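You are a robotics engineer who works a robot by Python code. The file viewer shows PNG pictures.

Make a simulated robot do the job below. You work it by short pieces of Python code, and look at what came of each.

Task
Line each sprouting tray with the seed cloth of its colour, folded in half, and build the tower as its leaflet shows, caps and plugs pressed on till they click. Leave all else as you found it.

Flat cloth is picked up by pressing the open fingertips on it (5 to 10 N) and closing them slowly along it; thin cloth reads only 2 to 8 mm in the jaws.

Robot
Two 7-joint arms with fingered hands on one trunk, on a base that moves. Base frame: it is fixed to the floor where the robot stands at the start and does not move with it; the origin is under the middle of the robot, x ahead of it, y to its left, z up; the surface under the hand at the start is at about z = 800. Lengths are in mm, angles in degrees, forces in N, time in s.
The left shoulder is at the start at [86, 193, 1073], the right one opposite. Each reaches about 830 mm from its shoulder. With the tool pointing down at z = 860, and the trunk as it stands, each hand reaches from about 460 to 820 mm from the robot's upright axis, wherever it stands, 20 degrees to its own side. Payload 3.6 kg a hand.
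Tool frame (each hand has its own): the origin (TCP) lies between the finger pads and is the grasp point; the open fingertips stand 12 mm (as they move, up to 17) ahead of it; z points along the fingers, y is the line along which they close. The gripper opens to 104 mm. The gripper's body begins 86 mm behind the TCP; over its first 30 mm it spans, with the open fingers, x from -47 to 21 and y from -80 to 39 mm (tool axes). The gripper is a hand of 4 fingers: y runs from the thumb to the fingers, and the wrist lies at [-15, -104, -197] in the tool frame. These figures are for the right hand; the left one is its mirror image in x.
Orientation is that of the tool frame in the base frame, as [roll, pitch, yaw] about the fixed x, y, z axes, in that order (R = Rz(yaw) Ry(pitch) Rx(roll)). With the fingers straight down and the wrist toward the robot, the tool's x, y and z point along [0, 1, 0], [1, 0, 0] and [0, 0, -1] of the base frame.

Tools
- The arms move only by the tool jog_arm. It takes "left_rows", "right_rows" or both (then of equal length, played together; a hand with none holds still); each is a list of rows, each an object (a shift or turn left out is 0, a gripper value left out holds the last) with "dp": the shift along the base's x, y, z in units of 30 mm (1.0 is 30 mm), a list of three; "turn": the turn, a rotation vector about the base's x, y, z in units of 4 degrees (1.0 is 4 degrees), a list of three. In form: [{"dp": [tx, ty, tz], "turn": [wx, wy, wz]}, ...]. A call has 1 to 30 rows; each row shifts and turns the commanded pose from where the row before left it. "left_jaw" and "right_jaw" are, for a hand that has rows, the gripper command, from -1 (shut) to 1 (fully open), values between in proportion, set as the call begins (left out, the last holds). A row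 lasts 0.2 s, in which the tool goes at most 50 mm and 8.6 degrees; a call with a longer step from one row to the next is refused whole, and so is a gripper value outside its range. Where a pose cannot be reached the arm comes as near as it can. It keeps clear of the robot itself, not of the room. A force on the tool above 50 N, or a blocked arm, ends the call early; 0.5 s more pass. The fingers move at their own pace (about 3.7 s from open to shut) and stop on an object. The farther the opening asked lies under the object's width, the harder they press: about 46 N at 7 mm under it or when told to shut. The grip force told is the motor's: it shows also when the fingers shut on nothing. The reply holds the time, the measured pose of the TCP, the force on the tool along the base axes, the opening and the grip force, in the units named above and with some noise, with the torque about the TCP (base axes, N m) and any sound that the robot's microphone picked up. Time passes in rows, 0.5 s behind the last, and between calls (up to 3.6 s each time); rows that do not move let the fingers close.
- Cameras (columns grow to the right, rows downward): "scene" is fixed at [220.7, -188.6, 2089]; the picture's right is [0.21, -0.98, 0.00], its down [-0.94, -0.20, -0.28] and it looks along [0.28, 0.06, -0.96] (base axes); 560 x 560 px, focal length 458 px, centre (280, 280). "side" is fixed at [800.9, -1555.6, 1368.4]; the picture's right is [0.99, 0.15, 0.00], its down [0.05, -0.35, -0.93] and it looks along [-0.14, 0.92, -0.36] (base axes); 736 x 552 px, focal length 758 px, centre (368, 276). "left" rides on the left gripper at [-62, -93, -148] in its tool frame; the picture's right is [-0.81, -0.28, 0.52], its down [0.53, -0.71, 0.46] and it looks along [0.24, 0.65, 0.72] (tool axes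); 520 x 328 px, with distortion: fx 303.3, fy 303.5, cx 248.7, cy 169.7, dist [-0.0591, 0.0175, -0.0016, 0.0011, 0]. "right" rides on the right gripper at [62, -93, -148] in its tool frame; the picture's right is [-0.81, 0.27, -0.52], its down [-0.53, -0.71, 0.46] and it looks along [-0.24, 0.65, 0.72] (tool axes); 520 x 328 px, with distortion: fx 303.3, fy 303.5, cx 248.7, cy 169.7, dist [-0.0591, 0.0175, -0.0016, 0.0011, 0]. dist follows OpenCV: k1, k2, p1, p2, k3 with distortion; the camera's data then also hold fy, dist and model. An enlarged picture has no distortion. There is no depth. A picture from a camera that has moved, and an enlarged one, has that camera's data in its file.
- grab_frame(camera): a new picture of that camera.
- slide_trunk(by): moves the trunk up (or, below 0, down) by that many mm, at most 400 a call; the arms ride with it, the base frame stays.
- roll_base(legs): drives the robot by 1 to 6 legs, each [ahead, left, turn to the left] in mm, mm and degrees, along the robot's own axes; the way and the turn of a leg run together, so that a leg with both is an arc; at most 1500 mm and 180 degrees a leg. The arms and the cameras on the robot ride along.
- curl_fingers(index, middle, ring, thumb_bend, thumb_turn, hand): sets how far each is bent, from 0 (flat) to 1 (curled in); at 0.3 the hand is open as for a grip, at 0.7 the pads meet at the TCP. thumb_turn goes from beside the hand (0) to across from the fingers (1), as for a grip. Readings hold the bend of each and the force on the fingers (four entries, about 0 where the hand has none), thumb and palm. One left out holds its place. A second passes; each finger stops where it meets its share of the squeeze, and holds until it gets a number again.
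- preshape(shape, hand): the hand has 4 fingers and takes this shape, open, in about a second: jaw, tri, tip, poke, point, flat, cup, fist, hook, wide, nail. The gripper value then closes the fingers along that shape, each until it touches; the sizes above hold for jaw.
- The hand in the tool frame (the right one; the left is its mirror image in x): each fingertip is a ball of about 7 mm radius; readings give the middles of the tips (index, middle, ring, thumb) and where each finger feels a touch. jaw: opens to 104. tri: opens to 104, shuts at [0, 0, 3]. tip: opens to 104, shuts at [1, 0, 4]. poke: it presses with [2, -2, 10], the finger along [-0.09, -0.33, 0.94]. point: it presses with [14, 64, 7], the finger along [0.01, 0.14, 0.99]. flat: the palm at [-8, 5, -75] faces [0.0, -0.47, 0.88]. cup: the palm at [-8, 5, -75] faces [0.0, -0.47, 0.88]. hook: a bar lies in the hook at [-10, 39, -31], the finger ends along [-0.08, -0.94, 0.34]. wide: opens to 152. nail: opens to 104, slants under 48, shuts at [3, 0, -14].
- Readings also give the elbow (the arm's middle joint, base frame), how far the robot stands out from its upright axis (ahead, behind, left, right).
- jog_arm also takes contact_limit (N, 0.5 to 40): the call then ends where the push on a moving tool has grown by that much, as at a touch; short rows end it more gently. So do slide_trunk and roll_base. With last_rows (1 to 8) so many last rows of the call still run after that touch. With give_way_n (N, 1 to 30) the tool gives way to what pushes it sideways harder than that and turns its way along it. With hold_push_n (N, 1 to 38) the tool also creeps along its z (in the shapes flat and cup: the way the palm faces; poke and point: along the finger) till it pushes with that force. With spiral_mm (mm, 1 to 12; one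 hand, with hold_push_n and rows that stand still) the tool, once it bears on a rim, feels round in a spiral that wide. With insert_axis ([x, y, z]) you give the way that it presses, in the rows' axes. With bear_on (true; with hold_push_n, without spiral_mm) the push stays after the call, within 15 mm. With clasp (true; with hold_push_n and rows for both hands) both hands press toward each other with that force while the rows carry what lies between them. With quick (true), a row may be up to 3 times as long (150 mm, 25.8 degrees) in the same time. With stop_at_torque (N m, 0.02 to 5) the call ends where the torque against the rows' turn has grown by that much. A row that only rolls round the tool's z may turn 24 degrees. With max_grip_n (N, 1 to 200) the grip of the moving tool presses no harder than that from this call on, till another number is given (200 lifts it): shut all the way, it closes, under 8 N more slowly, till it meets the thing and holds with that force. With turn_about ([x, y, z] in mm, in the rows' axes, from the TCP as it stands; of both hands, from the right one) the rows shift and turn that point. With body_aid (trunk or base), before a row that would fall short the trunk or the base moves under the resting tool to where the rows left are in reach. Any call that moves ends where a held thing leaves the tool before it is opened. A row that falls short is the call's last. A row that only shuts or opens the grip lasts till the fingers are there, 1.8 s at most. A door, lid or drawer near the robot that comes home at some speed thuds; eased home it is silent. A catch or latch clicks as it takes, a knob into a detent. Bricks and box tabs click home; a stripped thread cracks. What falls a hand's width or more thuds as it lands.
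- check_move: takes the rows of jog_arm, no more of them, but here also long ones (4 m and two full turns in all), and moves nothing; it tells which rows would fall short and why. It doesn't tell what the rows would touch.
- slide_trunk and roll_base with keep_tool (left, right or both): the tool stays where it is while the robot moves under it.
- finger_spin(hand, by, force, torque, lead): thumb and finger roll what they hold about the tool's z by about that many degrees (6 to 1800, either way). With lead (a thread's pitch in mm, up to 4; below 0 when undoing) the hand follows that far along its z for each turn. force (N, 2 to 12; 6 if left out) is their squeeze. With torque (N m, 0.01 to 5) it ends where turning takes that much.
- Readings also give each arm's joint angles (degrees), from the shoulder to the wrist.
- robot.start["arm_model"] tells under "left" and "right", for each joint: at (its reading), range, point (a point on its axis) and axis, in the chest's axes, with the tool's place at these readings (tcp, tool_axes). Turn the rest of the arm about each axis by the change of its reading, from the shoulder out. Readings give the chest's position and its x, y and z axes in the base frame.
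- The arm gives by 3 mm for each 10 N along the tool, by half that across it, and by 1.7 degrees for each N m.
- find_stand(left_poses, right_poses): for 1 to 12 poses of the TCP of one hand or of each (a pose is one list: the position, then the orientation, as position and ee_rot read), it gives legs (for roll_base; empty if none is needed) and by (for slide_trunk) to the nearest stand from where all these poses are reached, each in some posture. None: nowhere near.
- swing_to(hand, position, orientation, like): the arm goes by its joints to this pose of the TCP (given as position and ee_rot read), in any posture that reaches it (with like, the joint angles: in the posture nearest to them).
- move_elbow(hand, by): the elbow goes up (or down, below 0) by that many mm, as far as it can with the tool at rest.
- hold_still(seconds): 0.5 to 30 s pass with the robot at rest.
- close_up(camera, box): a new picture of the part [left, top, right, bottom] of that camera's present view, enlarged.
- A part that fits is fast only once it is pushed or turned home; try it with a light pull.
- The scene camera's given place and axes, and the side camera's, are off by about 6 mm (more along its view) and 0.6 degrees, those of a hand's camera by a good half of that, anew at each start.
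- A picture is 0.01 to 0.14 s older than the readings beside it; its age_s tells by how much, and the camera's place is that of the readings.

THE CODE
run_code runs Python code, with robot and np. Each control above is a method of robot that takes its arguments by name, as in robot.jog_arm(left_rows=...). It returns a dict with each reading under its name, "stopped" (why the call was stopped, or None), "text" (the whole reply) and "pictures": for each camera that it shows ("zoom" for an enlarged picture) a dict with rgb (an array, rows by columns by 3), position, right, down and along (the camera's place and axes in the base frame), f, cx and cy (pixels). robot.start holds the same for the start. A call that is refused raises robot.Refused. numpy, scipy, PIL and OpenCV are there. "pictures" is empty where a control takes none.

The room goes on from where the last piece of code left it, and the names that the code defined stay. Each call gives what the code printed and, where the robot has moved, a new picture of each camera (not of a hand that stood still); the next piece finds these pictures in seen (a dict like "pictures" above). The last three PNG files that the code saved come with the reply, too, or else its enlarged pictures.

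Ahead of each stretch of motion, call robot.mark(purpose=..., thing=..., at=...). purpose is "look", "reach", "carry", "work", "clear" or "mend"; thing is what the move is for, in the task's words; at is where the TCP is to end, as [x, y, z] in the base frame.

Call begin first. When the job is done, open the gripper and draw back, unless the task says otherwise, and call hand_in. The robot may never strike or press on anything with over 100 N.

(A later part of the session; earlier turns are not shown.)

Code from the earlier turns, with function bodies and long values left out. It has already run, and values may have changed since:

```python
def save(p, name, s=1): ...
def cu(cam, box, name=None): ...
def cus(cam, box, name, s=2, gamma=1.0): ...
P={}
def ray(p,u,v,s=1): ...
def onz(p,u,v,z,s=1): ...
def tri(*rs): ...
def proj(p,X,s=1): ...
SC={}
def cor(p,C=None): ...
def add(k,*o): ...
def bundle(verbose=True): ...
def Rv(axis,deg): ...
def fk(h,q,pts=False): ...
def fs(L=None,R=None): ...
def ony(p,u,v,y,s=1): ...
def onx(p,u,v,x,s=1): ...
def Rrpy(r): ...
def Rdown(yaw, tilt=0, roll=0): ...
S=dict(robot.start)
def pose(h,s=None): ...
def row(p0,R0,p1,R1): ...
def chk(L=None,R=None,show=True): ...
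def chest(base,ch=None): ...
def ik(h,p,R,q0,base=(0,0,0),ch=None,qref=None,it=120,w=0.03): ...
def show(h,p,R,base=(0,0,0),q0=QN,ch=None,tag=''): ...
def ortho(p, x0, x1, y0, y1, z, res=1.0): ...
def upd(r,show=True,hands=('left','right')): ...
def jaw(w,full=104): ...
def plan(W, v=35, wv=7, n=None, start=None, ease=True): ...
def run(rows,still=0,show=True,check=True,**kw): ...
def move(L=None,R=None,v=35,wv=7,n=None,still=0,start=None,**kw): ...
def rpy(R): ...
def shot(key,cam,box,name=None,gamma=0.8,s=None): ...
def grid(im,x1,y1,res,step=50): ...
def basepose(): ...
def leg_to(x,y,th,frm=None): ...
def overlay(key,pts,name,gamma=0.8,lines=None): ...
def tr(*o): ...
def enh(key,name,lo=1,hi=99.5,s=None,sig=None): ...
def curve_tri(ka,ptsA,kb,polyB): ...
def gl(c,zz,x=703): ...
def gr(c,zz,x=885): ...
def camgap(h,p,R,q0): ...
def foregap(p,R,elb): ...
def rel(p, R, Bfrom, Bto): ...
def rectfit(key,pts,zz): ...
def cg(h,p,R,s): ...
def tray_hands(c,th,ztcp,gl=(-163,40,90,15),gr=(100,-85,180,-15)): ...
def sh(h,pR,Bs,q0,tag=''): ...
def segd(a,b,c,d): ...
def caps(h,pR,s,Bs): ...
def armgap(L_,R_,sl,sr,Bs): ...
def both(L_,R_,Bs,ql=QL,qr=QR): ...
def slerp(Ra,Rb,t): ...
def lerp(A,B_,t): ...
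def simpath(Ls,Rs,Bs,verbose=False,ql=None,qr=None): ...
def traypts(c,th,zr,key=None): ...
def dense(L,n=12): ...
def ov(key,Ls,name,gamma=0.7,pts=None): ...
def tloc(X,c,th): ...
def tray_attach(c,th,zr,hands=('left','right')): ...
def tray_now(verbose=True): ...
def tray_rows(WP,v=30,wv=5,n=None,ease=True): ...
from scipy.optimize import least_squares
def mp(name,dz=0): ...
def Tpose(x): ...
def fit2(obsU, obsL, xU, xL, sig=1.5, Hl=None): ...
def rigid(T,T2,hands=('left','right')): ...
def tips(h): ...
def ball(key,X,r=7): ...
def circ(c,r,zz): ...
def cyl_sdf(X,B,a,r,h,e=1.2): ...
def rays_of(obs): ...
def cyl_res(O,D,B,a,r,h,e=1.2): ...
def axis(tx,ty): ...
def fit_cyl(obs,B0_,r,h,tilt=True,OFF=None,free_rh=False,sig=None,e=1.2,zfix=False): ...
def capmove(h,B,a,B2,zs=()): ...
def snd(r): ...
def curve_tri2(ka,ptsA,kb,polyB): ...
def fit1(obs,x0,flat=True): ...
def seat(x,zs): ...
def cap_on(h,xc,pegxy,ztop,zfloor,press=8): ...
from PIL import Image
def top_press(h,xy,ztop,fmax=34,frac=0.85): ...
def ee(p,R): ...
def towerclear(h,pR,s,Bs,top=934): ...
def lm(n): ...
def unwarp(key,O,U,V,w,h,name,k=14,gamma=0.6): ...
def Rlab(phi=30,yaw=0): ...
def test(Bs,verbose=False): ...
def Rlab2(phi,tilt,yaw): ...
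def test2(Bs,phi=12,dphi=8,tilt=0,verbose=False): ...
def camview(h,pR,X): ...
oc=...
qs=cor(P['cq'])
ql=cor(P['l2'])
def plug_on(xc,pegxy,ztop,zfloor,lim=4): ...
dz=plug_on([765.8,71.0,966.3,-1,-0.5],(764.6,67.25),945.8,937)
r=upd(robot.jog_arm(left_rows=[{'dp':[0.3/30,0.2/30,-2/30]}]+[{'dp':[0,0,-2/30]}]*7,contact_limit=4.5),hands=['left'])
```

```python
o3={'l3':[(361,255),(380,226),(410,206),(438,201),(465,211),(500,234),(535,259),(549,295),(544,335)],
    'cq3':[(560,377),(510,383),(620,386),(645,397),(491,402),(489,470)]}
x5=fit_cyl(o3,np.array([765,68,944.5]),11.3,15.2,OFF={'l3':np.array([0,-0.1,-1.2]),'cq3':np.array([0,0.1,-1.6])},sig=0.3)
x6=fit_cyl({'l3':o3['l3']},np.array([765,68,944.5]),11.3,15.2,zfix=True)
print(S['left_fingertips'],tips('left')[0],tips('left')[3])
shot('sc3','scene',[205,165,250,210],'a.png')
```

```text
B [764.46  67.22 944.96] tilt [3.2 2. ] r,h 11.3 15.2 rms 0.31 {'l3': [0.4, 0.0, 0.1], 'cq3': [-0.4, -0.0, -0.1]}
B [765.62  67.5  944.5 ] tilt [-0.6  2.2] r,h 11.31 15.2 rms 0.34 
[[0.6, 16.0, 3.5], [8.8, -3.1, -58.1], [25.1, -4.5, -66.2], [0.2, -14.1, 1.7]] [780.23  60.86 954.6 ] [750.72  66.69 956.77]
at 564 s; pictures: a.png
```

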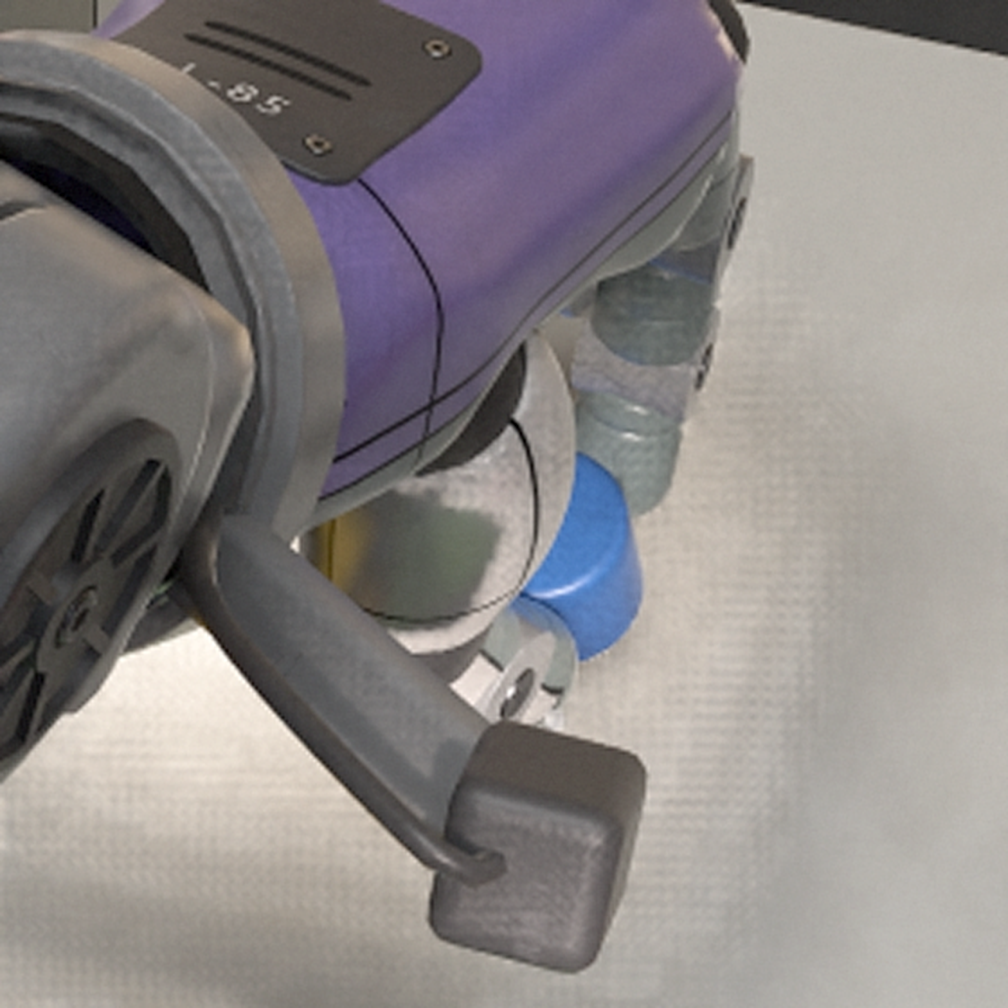

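```python
def crop(key,box,k,name,gamma=1.0,stretch=False):
    s=SC[key]; im=Image.fromarray(P[key]['rgb']); im=im.resize((int(round(im.width*s)),int(round(im.height*s))),Image.LANCZOS).crop(box)
    a=np.array(im).astype(float)
    if stretch: lo,hi=np.percentile(a,0.5),np.percentile(a,99.8); a=np.clip((a-lo)/(hi-lo),0,1)*255
    a=255*(a/255)**gamma
    im=Image.fromarray(a.astype('u1')).resize((im.width*k,im.height*k),Image.BICUBIC); im.save(name); return im
a=crop('ts',(437,398,477,438),12,'a.png',stretch=True); b=crop('ts',(764,468,804,508),12,'a.png',stretch=True)
Image.fromarray(np.hstack([np.array(a),np.array(b)])).save('a.png')
crop('l2',(530,295,650,415),7,'b.png',stretch=True)
```

```text
at 564 s; pictures: a.png, b.png
```

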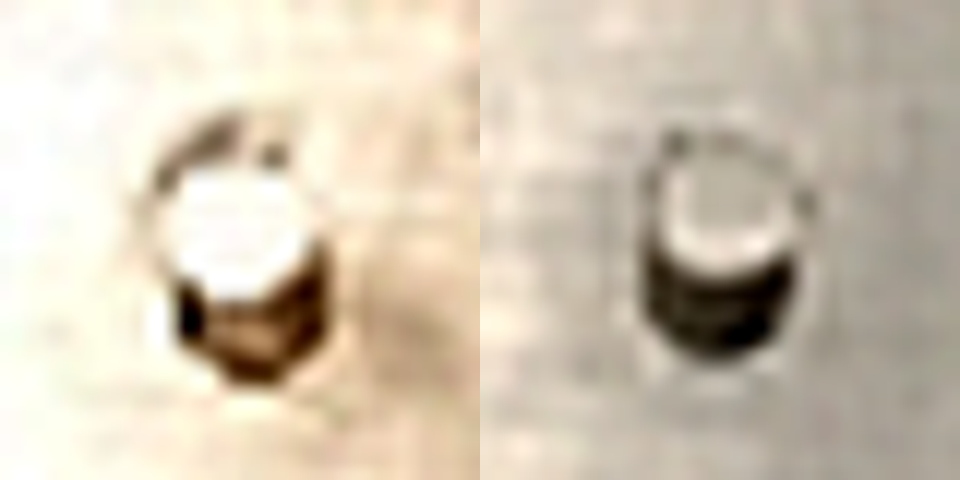

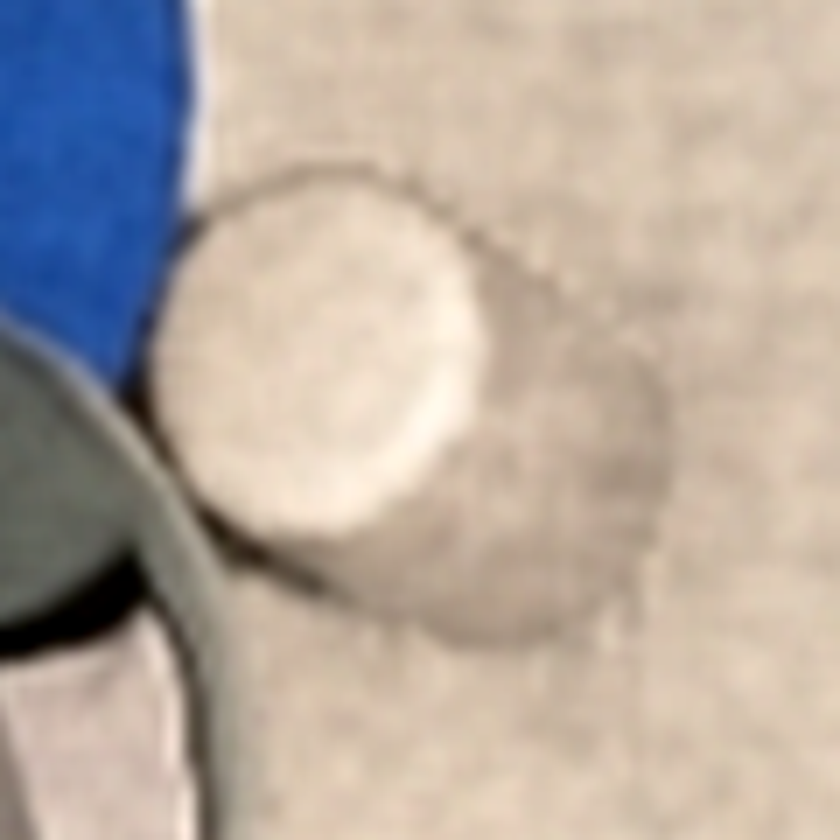

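```python
PEG=np.array([764.6,67.25,945.8])
def tie(key,u,v,X):
    o,d=ray(cor(P[key]),u,v,SC[key]); d=np.array(d)/np.linalg.norm(d); w=np.array(X)-o; return w-(w@d)*d
offs={'sc3':tie('ts',437+238/12,398+225/12,PEG),'l3':tie('l2',530+315/7,295+355/7,PEG),'cq3':np.array([0.9,0,-2.1])}
print(offs)
o3['sc3']=[(585,455),(610,477),(628,510),(638,560),(641,600),(630,632),(605,652),(583,659)]
x7=fit_cyl(o3,np.array([765,68,944.5]),11.3,15.2,OFF=offs)
x8=fit_cyl(o3,np.array([765,68,944.5]),11.3,15.2,OFF=offs,sig=0.5,free_rh=True)
x9=fit_cyl({k:o3[k] for k in('sc3','cq3')},np.array([765,68,944.5]),11.3,15.2,OFF=offs)
```

```text
{'sc3': array([-0.44,  0.  , -0.21]), 'l3': array([-0.23, -0.18, -0.17]), 'cq3': array([ 0.9,  0. , -2.1])}
B [765.05  67.45 944.37] tilt [-1.6  1.1] r,h 11.3 15.2 rms 0.56 
B [765.42  66.93 941.18] tilt [0.6 1. ] r,h 10.22 19.27 rms 0.13 {'l3': [-0.2, 0.0, -0.3], 'cq3': [0.1, 0.1, 0.3], 'sc3': [0.1, -0.1, 0.0]}
B [764.77  67.85 944.13] tilt [ 1.2 -0.4] r,h 11.3 15.2 rms 0.64 
at 564 s; pictures: none, as the robot has not moved
```

```python
r=upd(robot.jog_arm(left_rows=[{'dp':[-0.25/30,-0.6/30,0]}]*2+[{'dp':[0,0,0]}]),hands=['left'])
r=upd(robot.jog_arm(left_rows=[{'dp':[0,0,-1.2/30]}]*7,contact_limit=4.5),hands=['left']); snd(r)
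print('plug bottom',pose('left')[0][2]-dz,'peg top 945.8, lid 937')
shot('l3','left',[200,170,330,310],'a.png'); shot('cq3','side',[440,165,490,215],'b.png'); shot('sc3','scene',[205,165,250,210],'c.png')
```

```text
left [764.4  63.3 958. ] [-179.3    0.6   78.1] F [ 0.9 -0.9  2.3] T [0.01, 0.12, -0.04] w 20.3 g 12.1 ff [10.3, 0.0, 0.1, 0.0, 9.6, 0.0] q [124, 35, -73, 63, 76, -69, 11] elb [400.0, 182.0, 1085.1]
t 565.0 base [73.0, -192.7, 5.4] chest [142.0, -189.0, 1087.5] stopped None
  >> left_touch [[1.1, 11.2, 3.0], None, None, [2.6, -9.0, 0.8]]
  >> left joints allow a turn about the tool's z of [40.0, -90.0]
  >> stops so far 2
left [764.1  62.3 956.8] [-179.3    0.6   78.1] F [-0.6 -0.4  2.9] T [0.01, 0.1, -0.03] w 20.3 g 11.6 ff [9.3, 0.1, 0.0, 0.0, 10.3, 0.1] q [124, 35, -73, 64, 76, -69, 12] elb [400.0, 182.0, 1084.0]
t 566.7 base [72.9, -192.7, 5.4] chest [141.7, -189.1, 1087.5] stopped stopped in row 6 (left hand): the force on the tool changed by as much as was asked; the commanded pose now lies on the row's line, as far along as the tool got
  >> left_touch [[0.8, 12.5, 3.1], None, None, [1.9, -8.9, 1.1]]
  >> left joints allow a turn about the tool's z of [40.0, -90.0]
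  >> stops so far 2
  >> stopped in row 6 (left hand) the force on the tool changed by as much as was asked; the commanded pose now lies on the row's line, as far along as the tool got
[]
plug bottom 941.9999999999999 peg top 945.8, lid 937
at 567 s; pictures: scene, side, a.png, b.png, c.png
```

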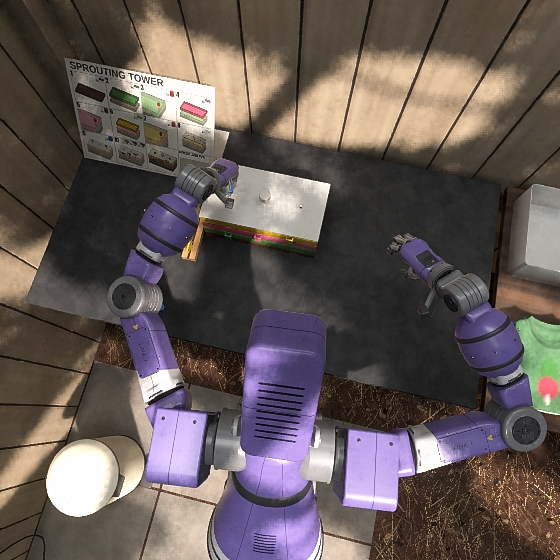

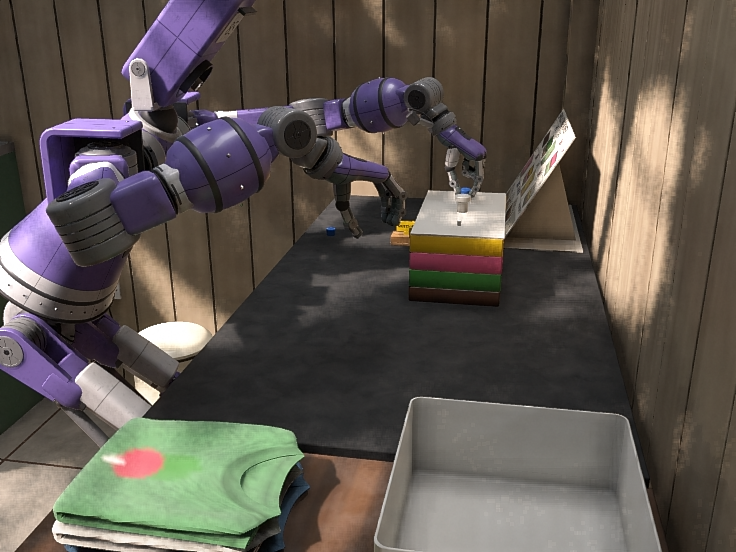

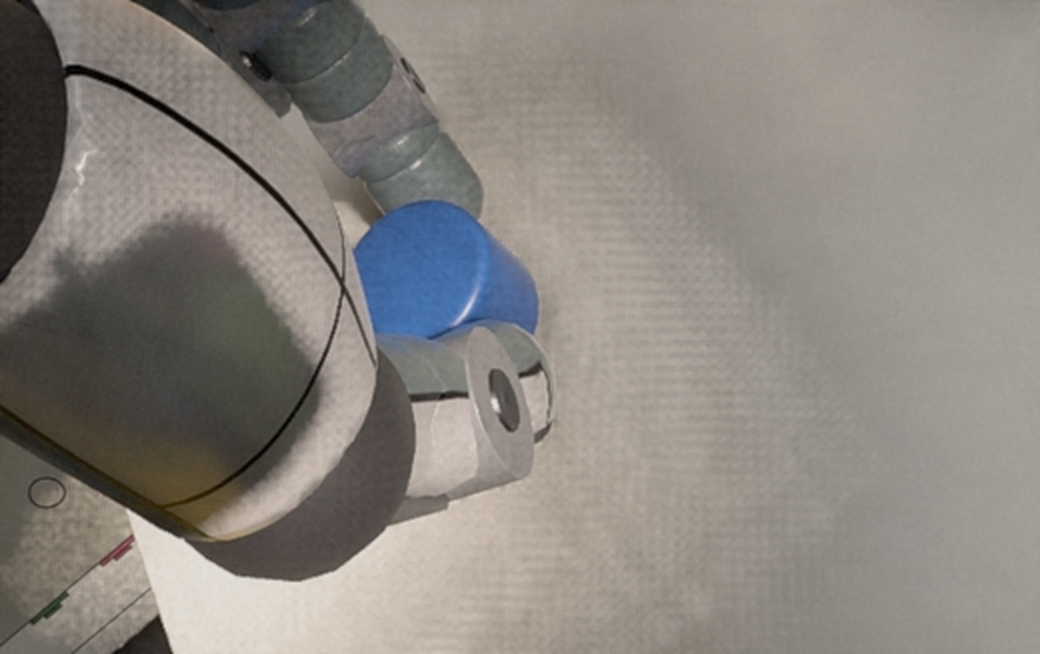

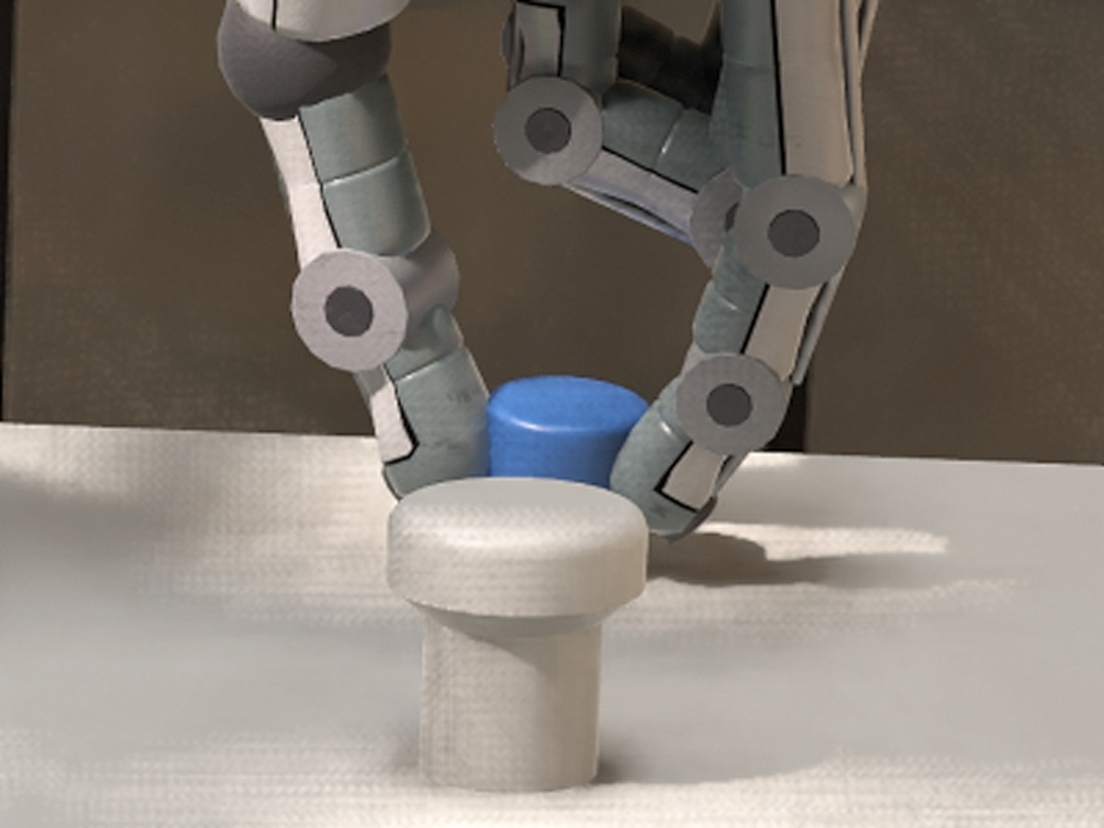

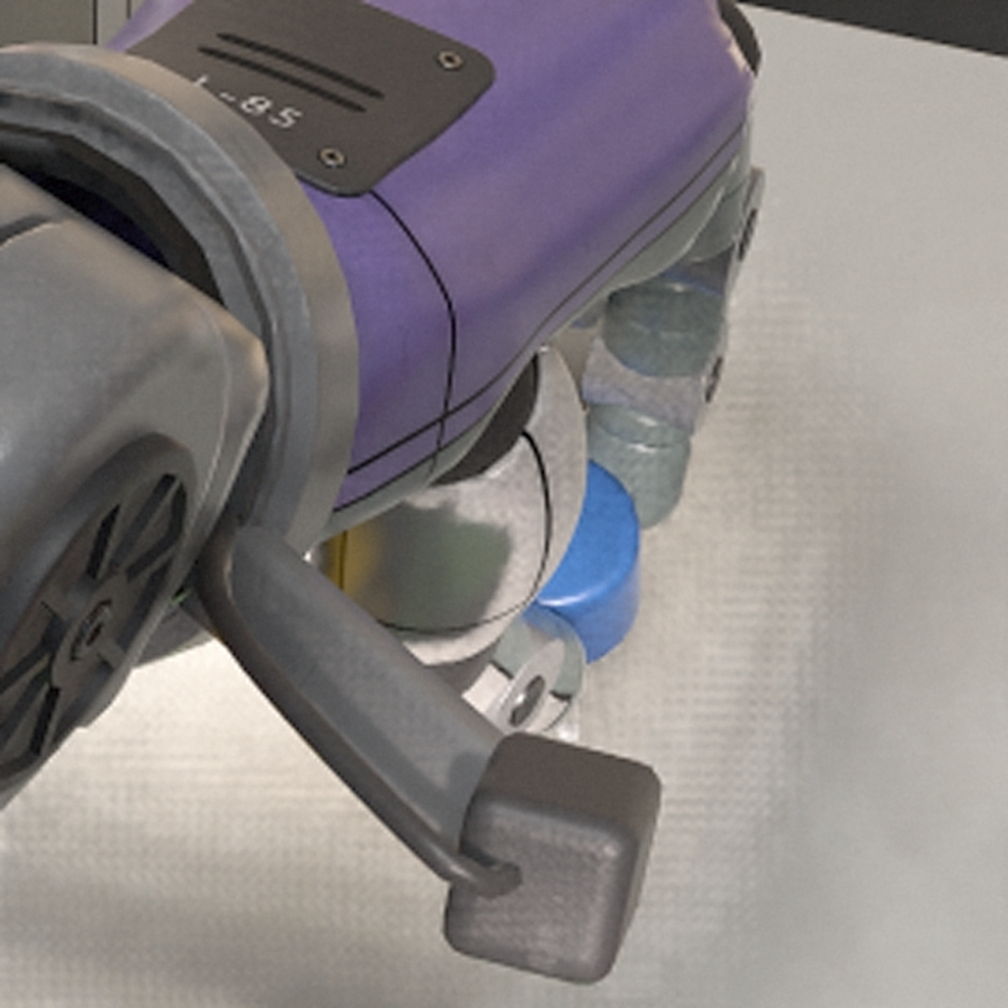

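```python
q=cor(P['cq3'])
print('top centre',ony(q,567,403,66,1.5),' earlier hover top/bottom',ony(qs,579,231,70.5,1.5),ony(qs,576,348,70.5,1.5))
o3={'l3':[(355,250),(375,224),(405,205),(435,200),(462,209),(495,238),(525,268),(539,300),(536,328)],
    'cq3':[(560,376),(510,384),(490,402),(620,386),(647,402)],
    'sc3':[(592,461),(617,481),(634,512),(640,560),(640,600),(630,635),(610,653),(590,662)]}
x7=fit_cyl(o3,np.array([765,68,944.5]),11.3,15.2,OFF=offs)
x7=fit_cyl(o3,np.array([765,68,944.5]),11.3,15.2,OFF=offs,e=2.2)
x8=fit_cyl(o3,np.array([765,68,944.5]),11.3,15.2,OFF=offs,sig=0.5,free_rh=True,e=2)
xc2=fit_cyl(oc,np.array([765,70,966.5]),11.3,15.2,OFF={'l2':offs['l3'],'cq':offs['cq3']},free_rh=True,e=2)
xc2=fit_cyl(oc,np.array([765,70,966.5]),11.3,15.2,OFF={'l2':offs['l3'],'cq':offs['cq3']},free_rh=True,e=1.2)
crop('cq',(470,190,690,390),4,'a.png'); crop('pq',(190,300,410,500),4,'b.png',gamma=0.6)
```

```text
top centre [764.22  66.   961.35]  earlier hover top/bottom [764.7   70.5  983.32] [764.97  70.5  967.66]
B [764.65  67.93 943.94] tilt [ 0.5 -4.7] r,h 11.3 15.2 rms 0.37 
B [764.87  67.65 944.33] tilt [-1.4 -4.5] r,h 11.31 15.2 rms 0.48 
B [764.91  67.74 940.85] tilt [ 2.1 -4. ] r,h 10.64 19.12 rms 0.11 {'l3': [-0.2, 0.0, -0.2], 'cq3': [-0.1, 0.0, 0.1], 'sc3': [0.3, -0.0, 0.1]}
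B [765.89  70.47 964.83] tilt [0.2 3.3] r,h 11.2 17.07 rms 0.18 
B [765.84  70.54 965.13] tilt [0.1 2.4] r,h 11.08 16.53 rms 0.15
at 567 s; pictures: a.png, b.png
```

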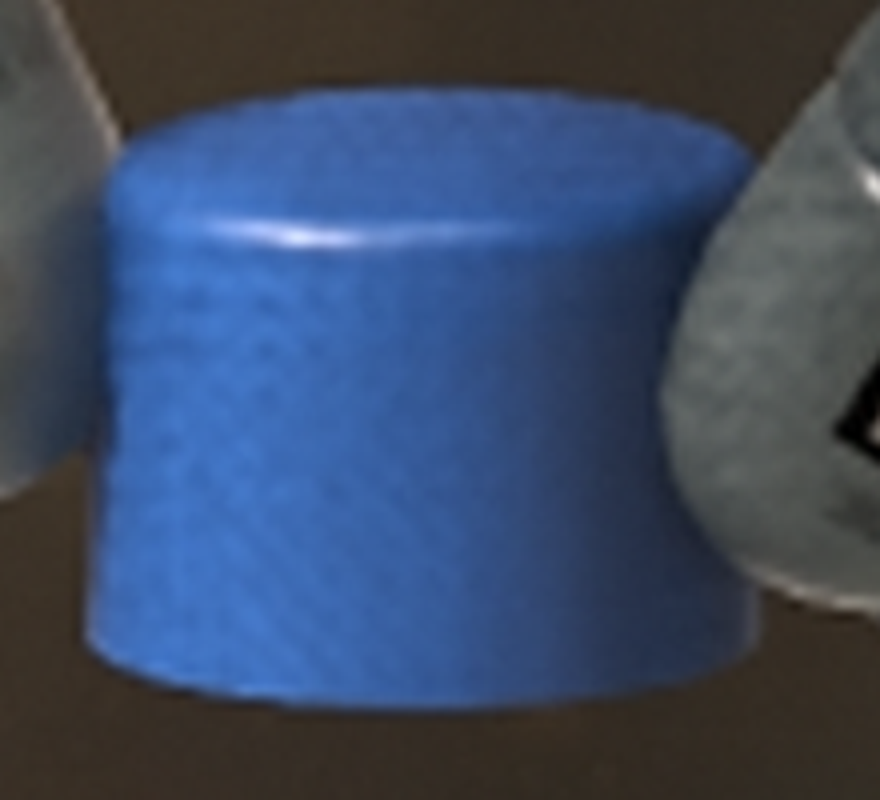

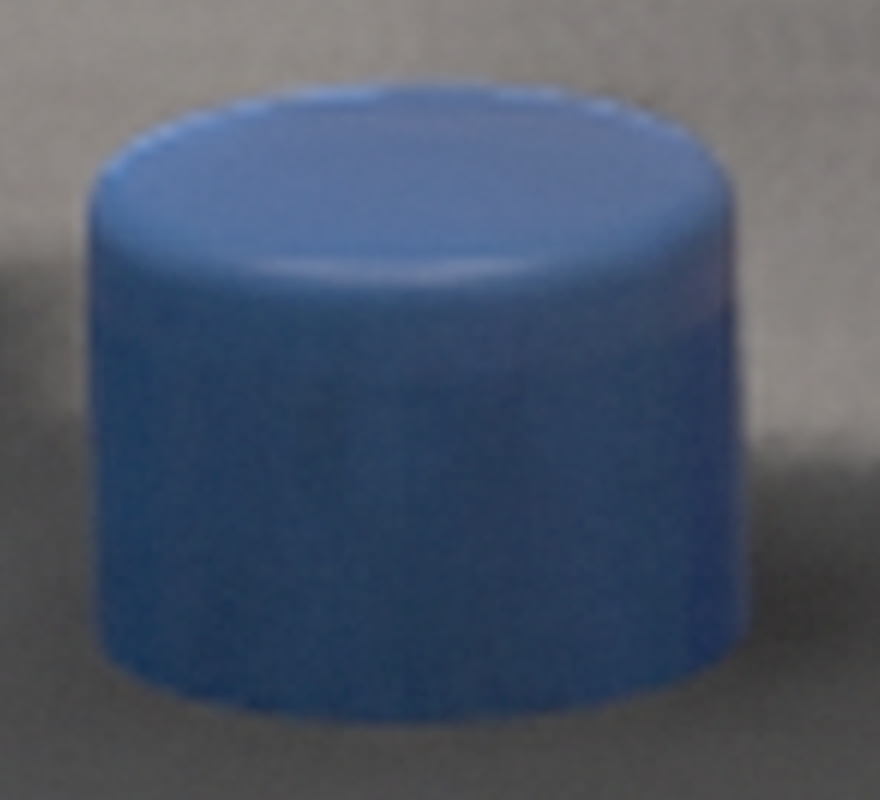

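```python
r=upd(robot.jog_arm(left_rows=[{'dp':[0.2/30,0.6/30,0.5/30]}]*2,left_jaw=jaw(28)),hands=['left']); snd(r)
shot('l3','left',[200,170,330,310],'a.png'); shot('cq3','side',[440,165,490,215],'b.png'); shot('sc3','scene',[205,165,250,210],'c.png')
```

```text
left [764.7  64.  956.6] [-179.3    0.6   78.1] F [0.9 0.  0. ] T [0.0, 0.11, -0.04] w 28.0 g 0.1 ff [0.1, 0.1, 0.0, 0.0, 0.1, 0.1] q [124, 35, -73, 63, 76, -69, 11] elb [399.0, 182.0, 1084.0]
t 568.7 base [73.0, -192.7, 5.4] chest [142.1, -188.9, 1087.5] stopped None
  >> left joints allow a turn about the tool's z of [40.0, -90.0]
  >> stops so far 2
[]
at 569 s; pictures: scene, left, side, a.png, b.png, c.png
```

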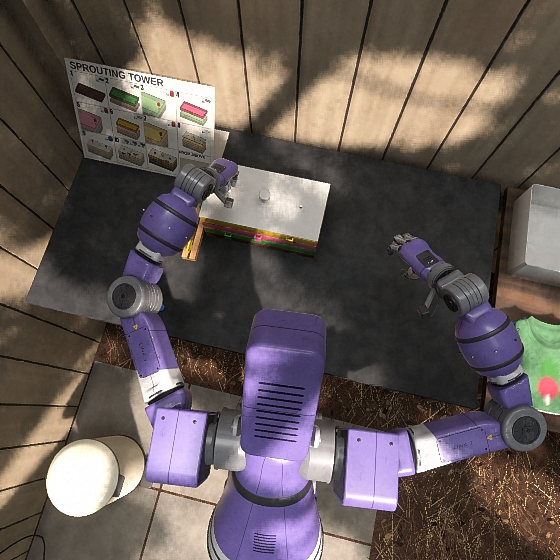

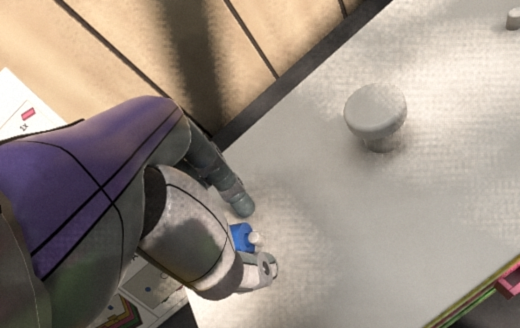

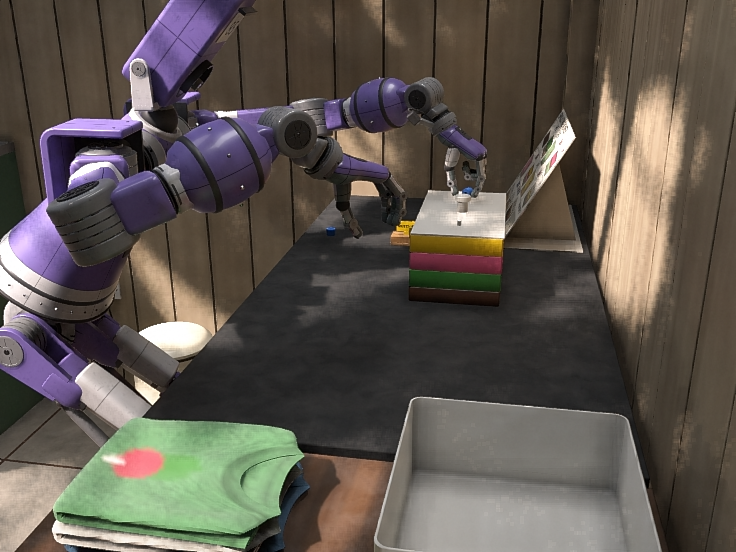

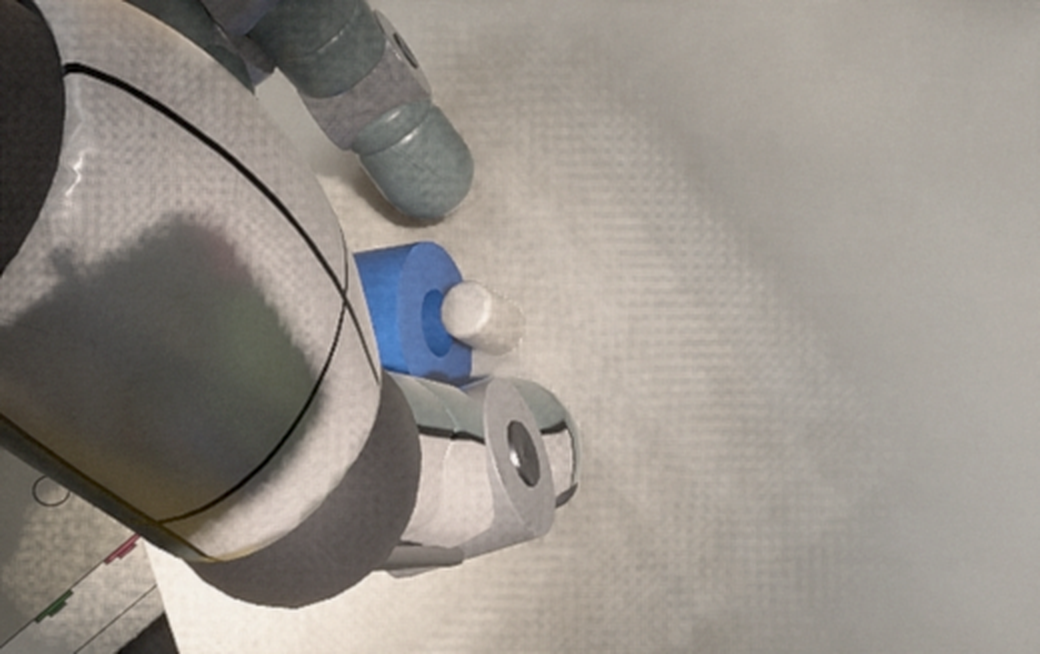

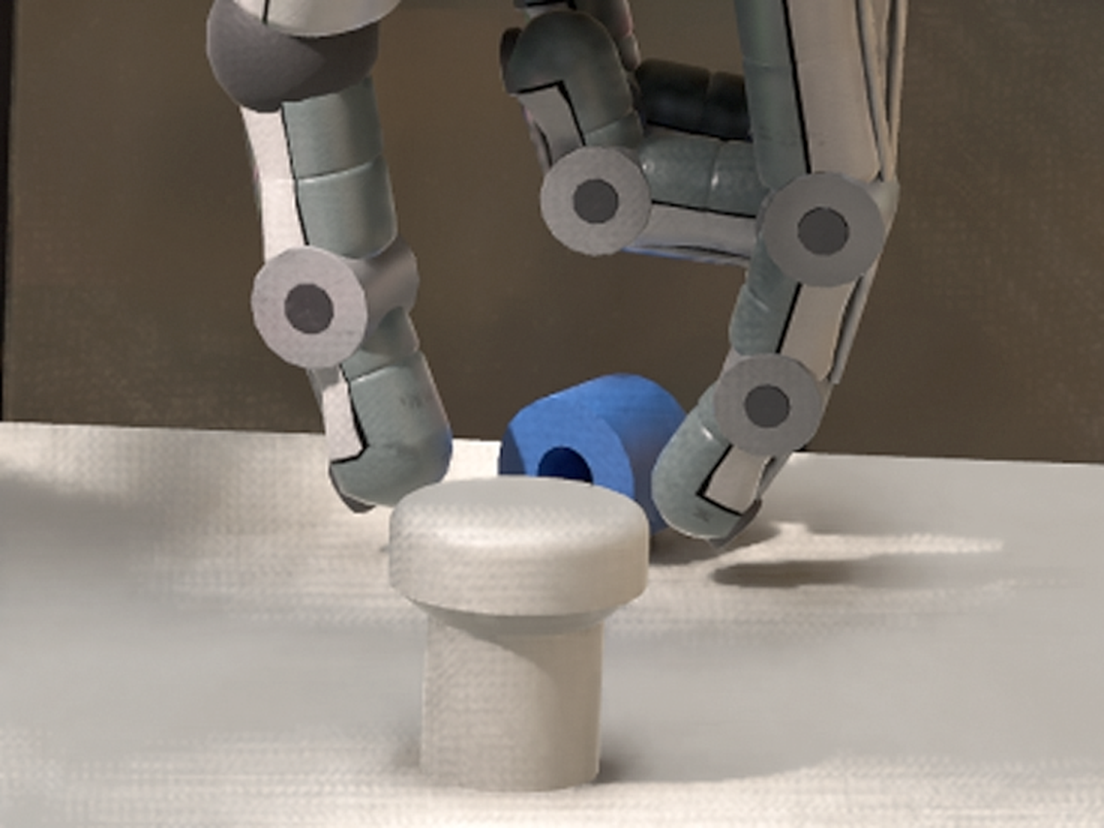

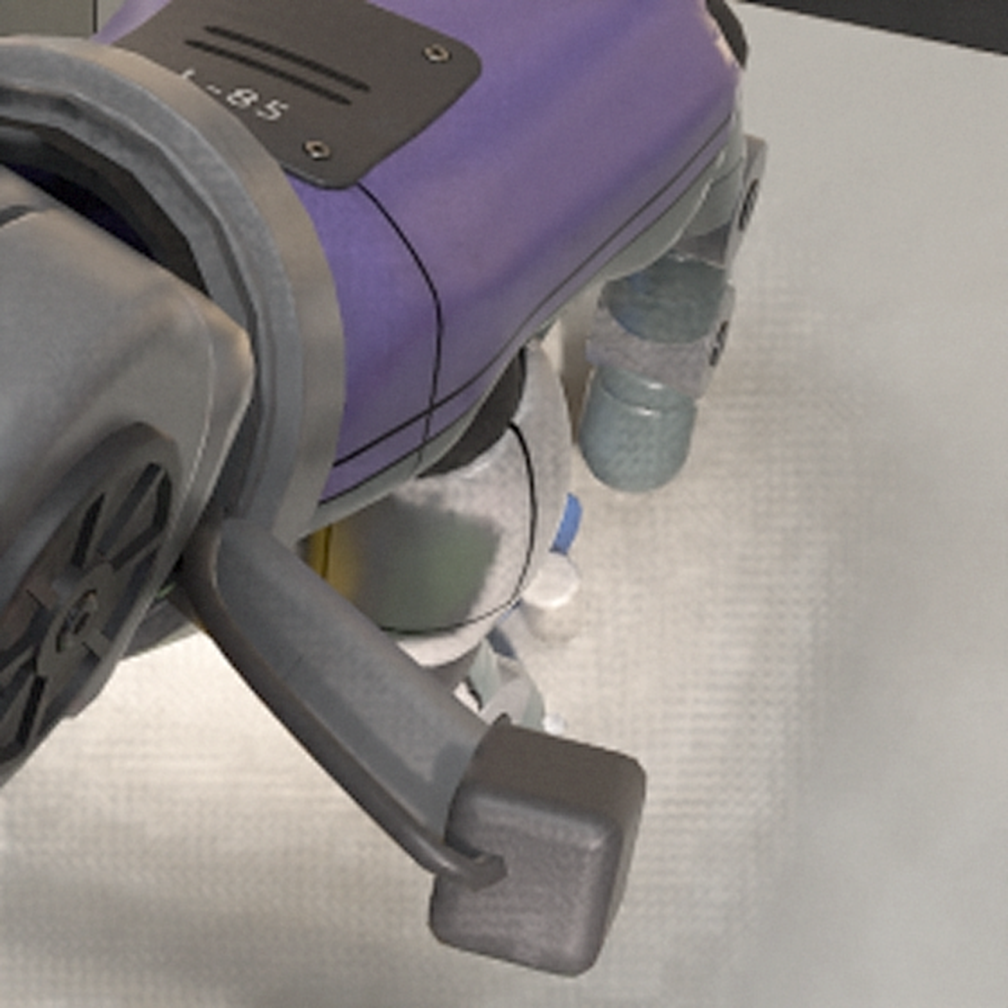

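```python
shot('m1','left',[225,215,275,260],'a.png',gamma=0.7); shot('m2','side',[455,182,480,202],'b.png',gamma=0.7); shot('m3','right',[160,52,190,78],'c.png',gamma=0.8)
print(P['m1']['f'],P['m2']['f'],P['m3']['f'])
```

```text
2181.2 12132.9 3704.4
at 569 s; pictures: a.png, b.png, c.png
```

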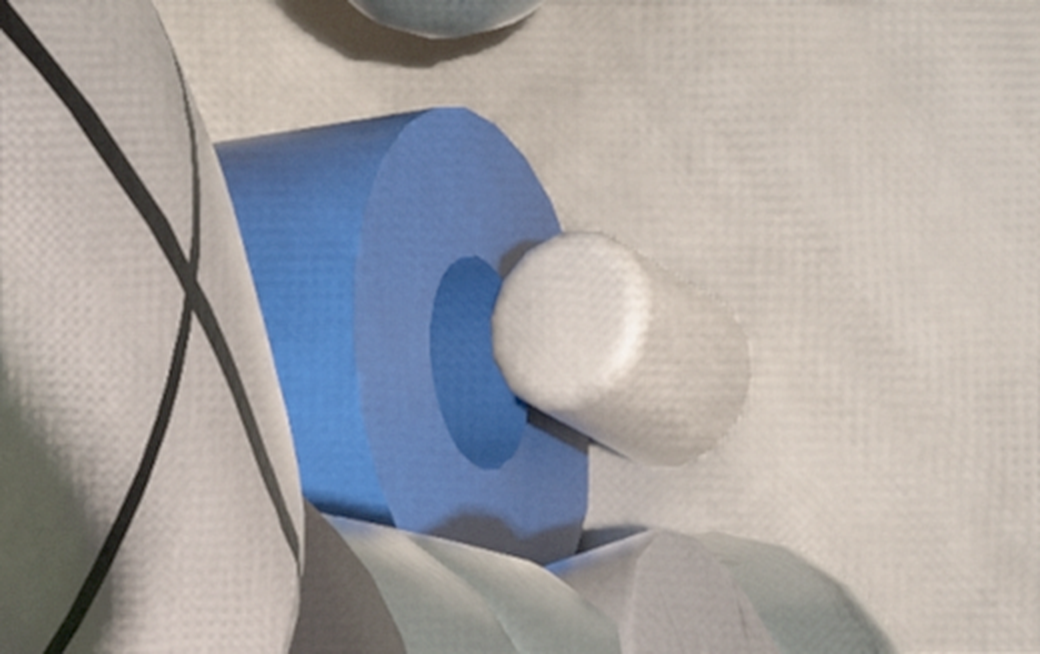

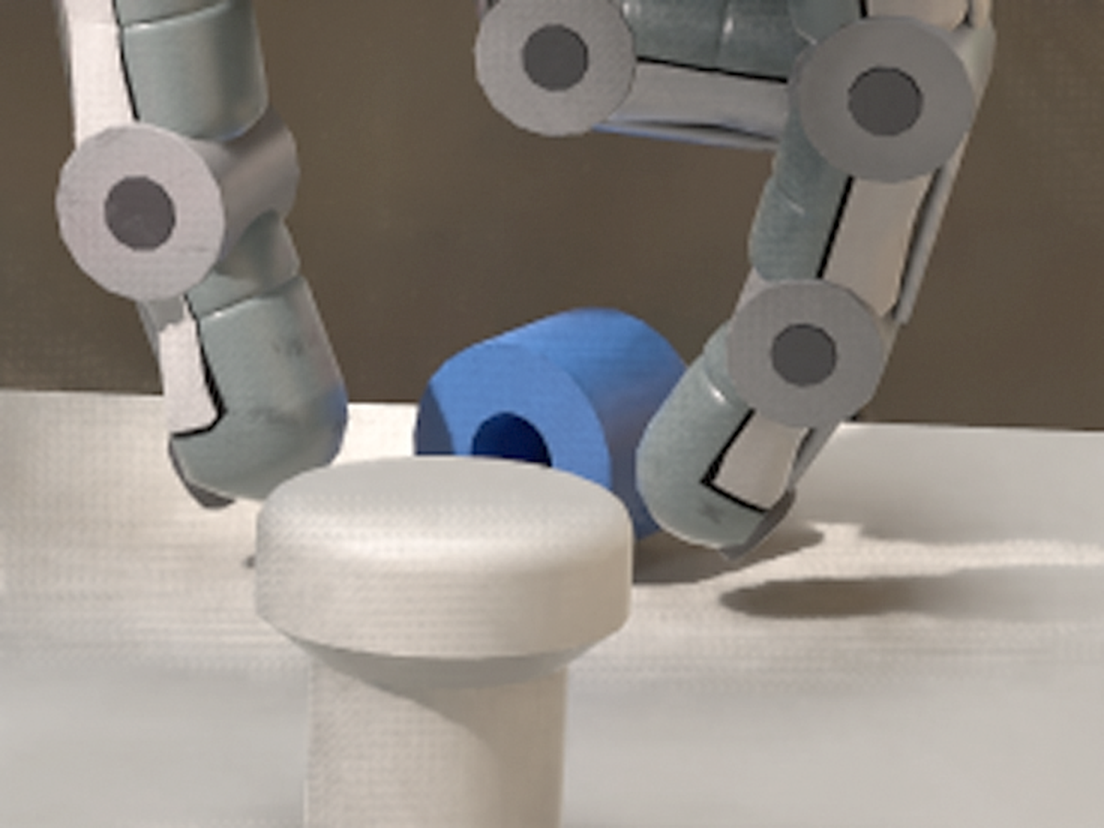

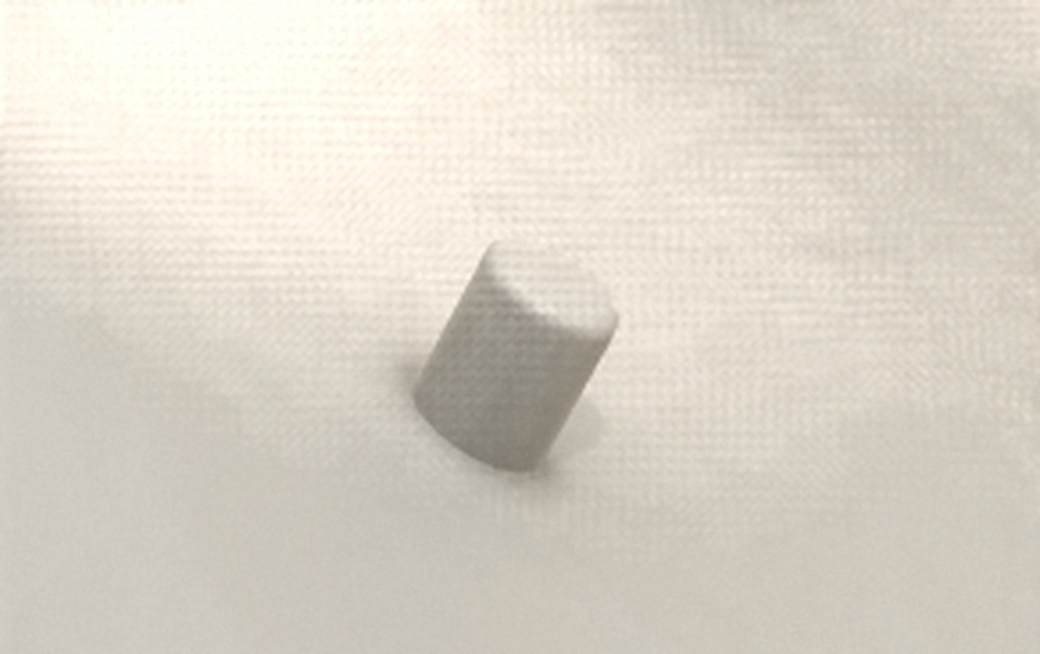

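```python
def circ_res(O,D,C,a,r):
    t=((C-O)@a)/(D@a); X=O+t[:,None]*D; return np.linalg.norm(X-C,axis=1)-r
def dirv(az,el): az,el=np.radians([az,el]); return np.array([np.cos(az)*np.cos(el),np.sin(az)*np.cos(el),np.sin(el)])
def circ_ray(O,D,C,a,r):
    e1=np.cross(a,[0.1,0.2,1]); e1/=np.linalg.norm(e1); e2=np.cross(a,e1); t=np.linspace(0,2*np.pi,1440)
    X=C+r*(np.cos(t)[:,None]*e1+np.sin(t)[:,None]*e2); W=X[None]-O[:,None]; d=np.linalg.norm(np.cross(W,D[:,None]),axis=2).min(1)
    return d*np.sign(circ_res(O,D,C,a,r))
OF={'m1':offs['l3'],'m2':offs['cq3']}
def RY(o): O,D,C=rays_of(o); return O+np.array([OF.get(k,np.zeros(3)) for k in C]),D
outer=RY({'m1':[(430,109),(465,108),(500,130),(535,178),(560,229),(588,460),(587,510),(579,550),(390,150),(366,210),(355,290),(362,400),(393,520)],'m2':[(415,430),(430,382),(460,352),(505,342),(555,360),(592,402),(611,470)]})
inner=RY({'m1':[(470,256),(445,273),(430,340),(440,410),(465,456),(493,469),(518,448),(527,415),(497,274)],'m2':[(472,445),(480,420),(503,411),(532,421),(549,450)]})
sil=RY({'m1':[(218,145),(320,127)],'m2':[(540,322),(595,307),(640,319),(680,360)]})
def res(x):
    a=dirv(x[3],x[4]); return np.concatenate([circ_ray(*outer,x[:3],a,x[5]),circ_ray(*inner,x[:3],a,x[6]),cyl_res(*sil,x[:3],a,x[5],x[7],1.2)])
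s=least_squares(res,[765,74,948,60,0,11.1,4.5,16],loss='soft_l1',f_scale=0.3,diff_step=1e-4); print(s.x,np.abs(s.fun).max(),s.fun.std()); XL=s.x
xp=fit_cyl({'m1':[(493,320),(510,268),(545,240),(590,231),(630,249),(690,285),(735,312),(750,365),(735,425),(700,457),(665,465),(600,445),(545,413),(510,385)]},np.array([764.6,67.25,937.]),4,9,tilt=False,free_rh=True,zfix=True,OFF=OF,e=0.8)
xp2=fit_cyl({'m3':[(414,398),(450,320),(487,248),(505,239),(560,255),(603,290),(619,320),(590,375),(547,457),(520,471),(470,455),(430,424)]},np.array([759.5,-132.5,937.]),4,9,tilt=False,free_rh=True,zfix=True,e=0.8)
```

```text
[765.34  72.26 947.44  56.17   2.23  11.06   4.59  15.23] 0.2762707287855892 0.10671623117508687
B [764.25  67.89 937.  ] tilt [0. 0.] r,h 4.03 10.61 rms 0.07 
B [ 761.47 -130.37  937.  ] tilt [-0.  0.] r,h 3.98 10.2 rms 0.05
at 569 s; pictures: none, as the robot has not moved
```

```python
def retool(keyfrom,tool):
    p=dict(P[keyfrom]); p0,R0=p['tool']; p1,R1=tool; D=R1@R0.T
    p['position']=p1+D@(np.array(p['position'])-p0)
    for k in('right','down','along'): p[k]=D@np.array(p[k])
    return p
pf=retool('kr',P['r1b']['tool'])
def zat(p,u,v,xy,s=2):
    o,d=ray(cor(p),u,v,s); d=np.array(d); t=((np.array(xy)-o[:2])@d[:2])/(d[:2]@d[:2]); return o+t*d
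xy=(756.6,-178.9)
print('held at 6 N',zat(pf,102,155,xy)); print('released',zat(P['r1b'],419,460,xy)); print('snapped',zat(P['r1b'],426,473,xy))
print('hover top (r1)',zat(P['r1'],314,262,(755.9,-177.2)),'expected 959.9; peg top',zat(P['r1'],314,549,xy))
print('held: far/near edge',zat(pf,102,138,(754,-170.5)),zat(pf,102,172,(759,-187.3)))
```

```text
held at 6 N [ 756.06 -178.81  924.29]
released [ 755.7  -178.75  924.23]
snapped [ 756.46 -178.88  921.99]
hover top (r1) [ 654.18 -123.74  962.5 ] expected 959.9; peg top [ 667.34 -127.57  914.58]
held: far/near edge [ 757.18 -171.03  924.84] [ 754.93 -186.62  923.99]
at 569 s; pictures: none, as the robot has not moved
```

```python
def Rlean(yaw,phi,tilt=0): return Rv([0,0,1],yaw-90)@Rv([1,0,0],-phi)@Rdown(90,tilt)
TIPO=np.array([0.3,0,3.3])
def at(pt,R): return (np.array(pt,float)-R@TIPO,R)
pin=np.array([765.34,72.26,947.44])+9.7*dirv(56.2,0)+[-0.5,-0.5,2]
Bs=basepose(); q=np.array(S['left_joint angles'])
for phi in (0,8,12):
    G=at(pin,Rlean(58,phi)); sh('left',G,Bs,q,str(phi)); print(chk([G],show=False)['text'][:200])
G=at(pin,Rlean(58,8))
U=at(pin+[-6,-6,26],Rlean(60,0)); M=at([728,20,990],Rlean(68,-35)); D1=at([720,-80,975],Rlean(72,-62)); D2=at([720,-80,950],Rlean(72,-62))
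for w in (U,M,D1,D2):
    s=sh('left',w,Bs,q); q=s['q']; print('     ',towerclear('left',w,s,Bs,937), (w[0]+w[1]@[-62,-93,-148]).round())
chk([G,U,M,D1,D2])
```

```text
0 l [770.  80. 953.] q [120, 29, -60, 48, 82, -74, -23] err 0.0 marg 41 d 572 elb [412, 164, 1069] cam (40, 83)
every row is in reach
left fingertips at the last pose, as now bent (base frame): [[787.0, 68.0, 949.0], [771.0, 88.0, 1001.0], [777.0, 104.0, 1009.0], [751.0, 91.0, 950.0]]
8 l [770.  80. 953.] q [122, 24, -55, 34, 85, -78, -29] err 0.0 marg 32 d 591 elb [424, 141, 1079] cam (50, 77)
every row is in reach
left fingertips at the last pose, as now bent (base frame): [[787.0, 68.0, 949.0], [775.0, 94.0, 999.0], [781.0, 111.0, 1005.0], [751.0, 91.0, 950.0]]
12 l [770.  80. 953.] q [125, 19, -52, 20, 85, -81, -36] err 0.0 marg 18 d 601 elb [434, 116, 1095] cam (58, 72)
every row is in reach
left fingertips at the last pose, as now bent (base frame): [[787.0, 68.0, 949.0], [777.0, 97.0, 998.0], [783.0, 114.0, 1002.0], [751.0, 91.0, 950.0]]
 l [764.  74. 979.] q [123, 30, -61, 52, 82, -76, -17] err 0.0 marg 39 d 566 elb [409, 168, 1081] cam (36, 85)
      {'up': 248, 'fore': 163, 'palm': 80, 'fing': 7, 'cam': 170} [ 653.   66. 1127.]
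 l [727.  18. 993.] q [125, 32, -75, 91, 46, -85, 16] err 0.0 marg 30 d 463 elb [407, 172, 1086] cam (-2, 92)
      {'up': 253, 'fore': 179, 'palm': 86, 'fing': 21, 'cam': 141} [ 590.  -73. 1078.]
 l [719. -83. 976.] q [128, 9, -93, 86, 27, -101, 25] err 0.0 marg 14 d 479 elb [450, 55, 1093] cam (-5, 92)
      {'up': 218, 'fore': 118, 'palm': 45, 'fing': 4, 'cam': 82} [ 581. -206.  991.]
 l [719. -83. 951.] q [125, 9, -94, 86, 24, -101, 26] err 0.0 marg 14 d 479 elb [450, 54, 1075] cam (-8, 92)
      {'up': 208, 'fore': 98, 'palm': 20, 'fing': -21, 'cam': 72} [ 581. -206.  966.]
every row is in reach
left fingertips at the last pose, as now bent (base frame): [[740.0, -86.0, 950.0], [704.0, -119.0, 981.0], [700.0, -117.0, 1000.0], [699.0, -74.0, 950.0]]
at 569 s; pictures: scene, side
```

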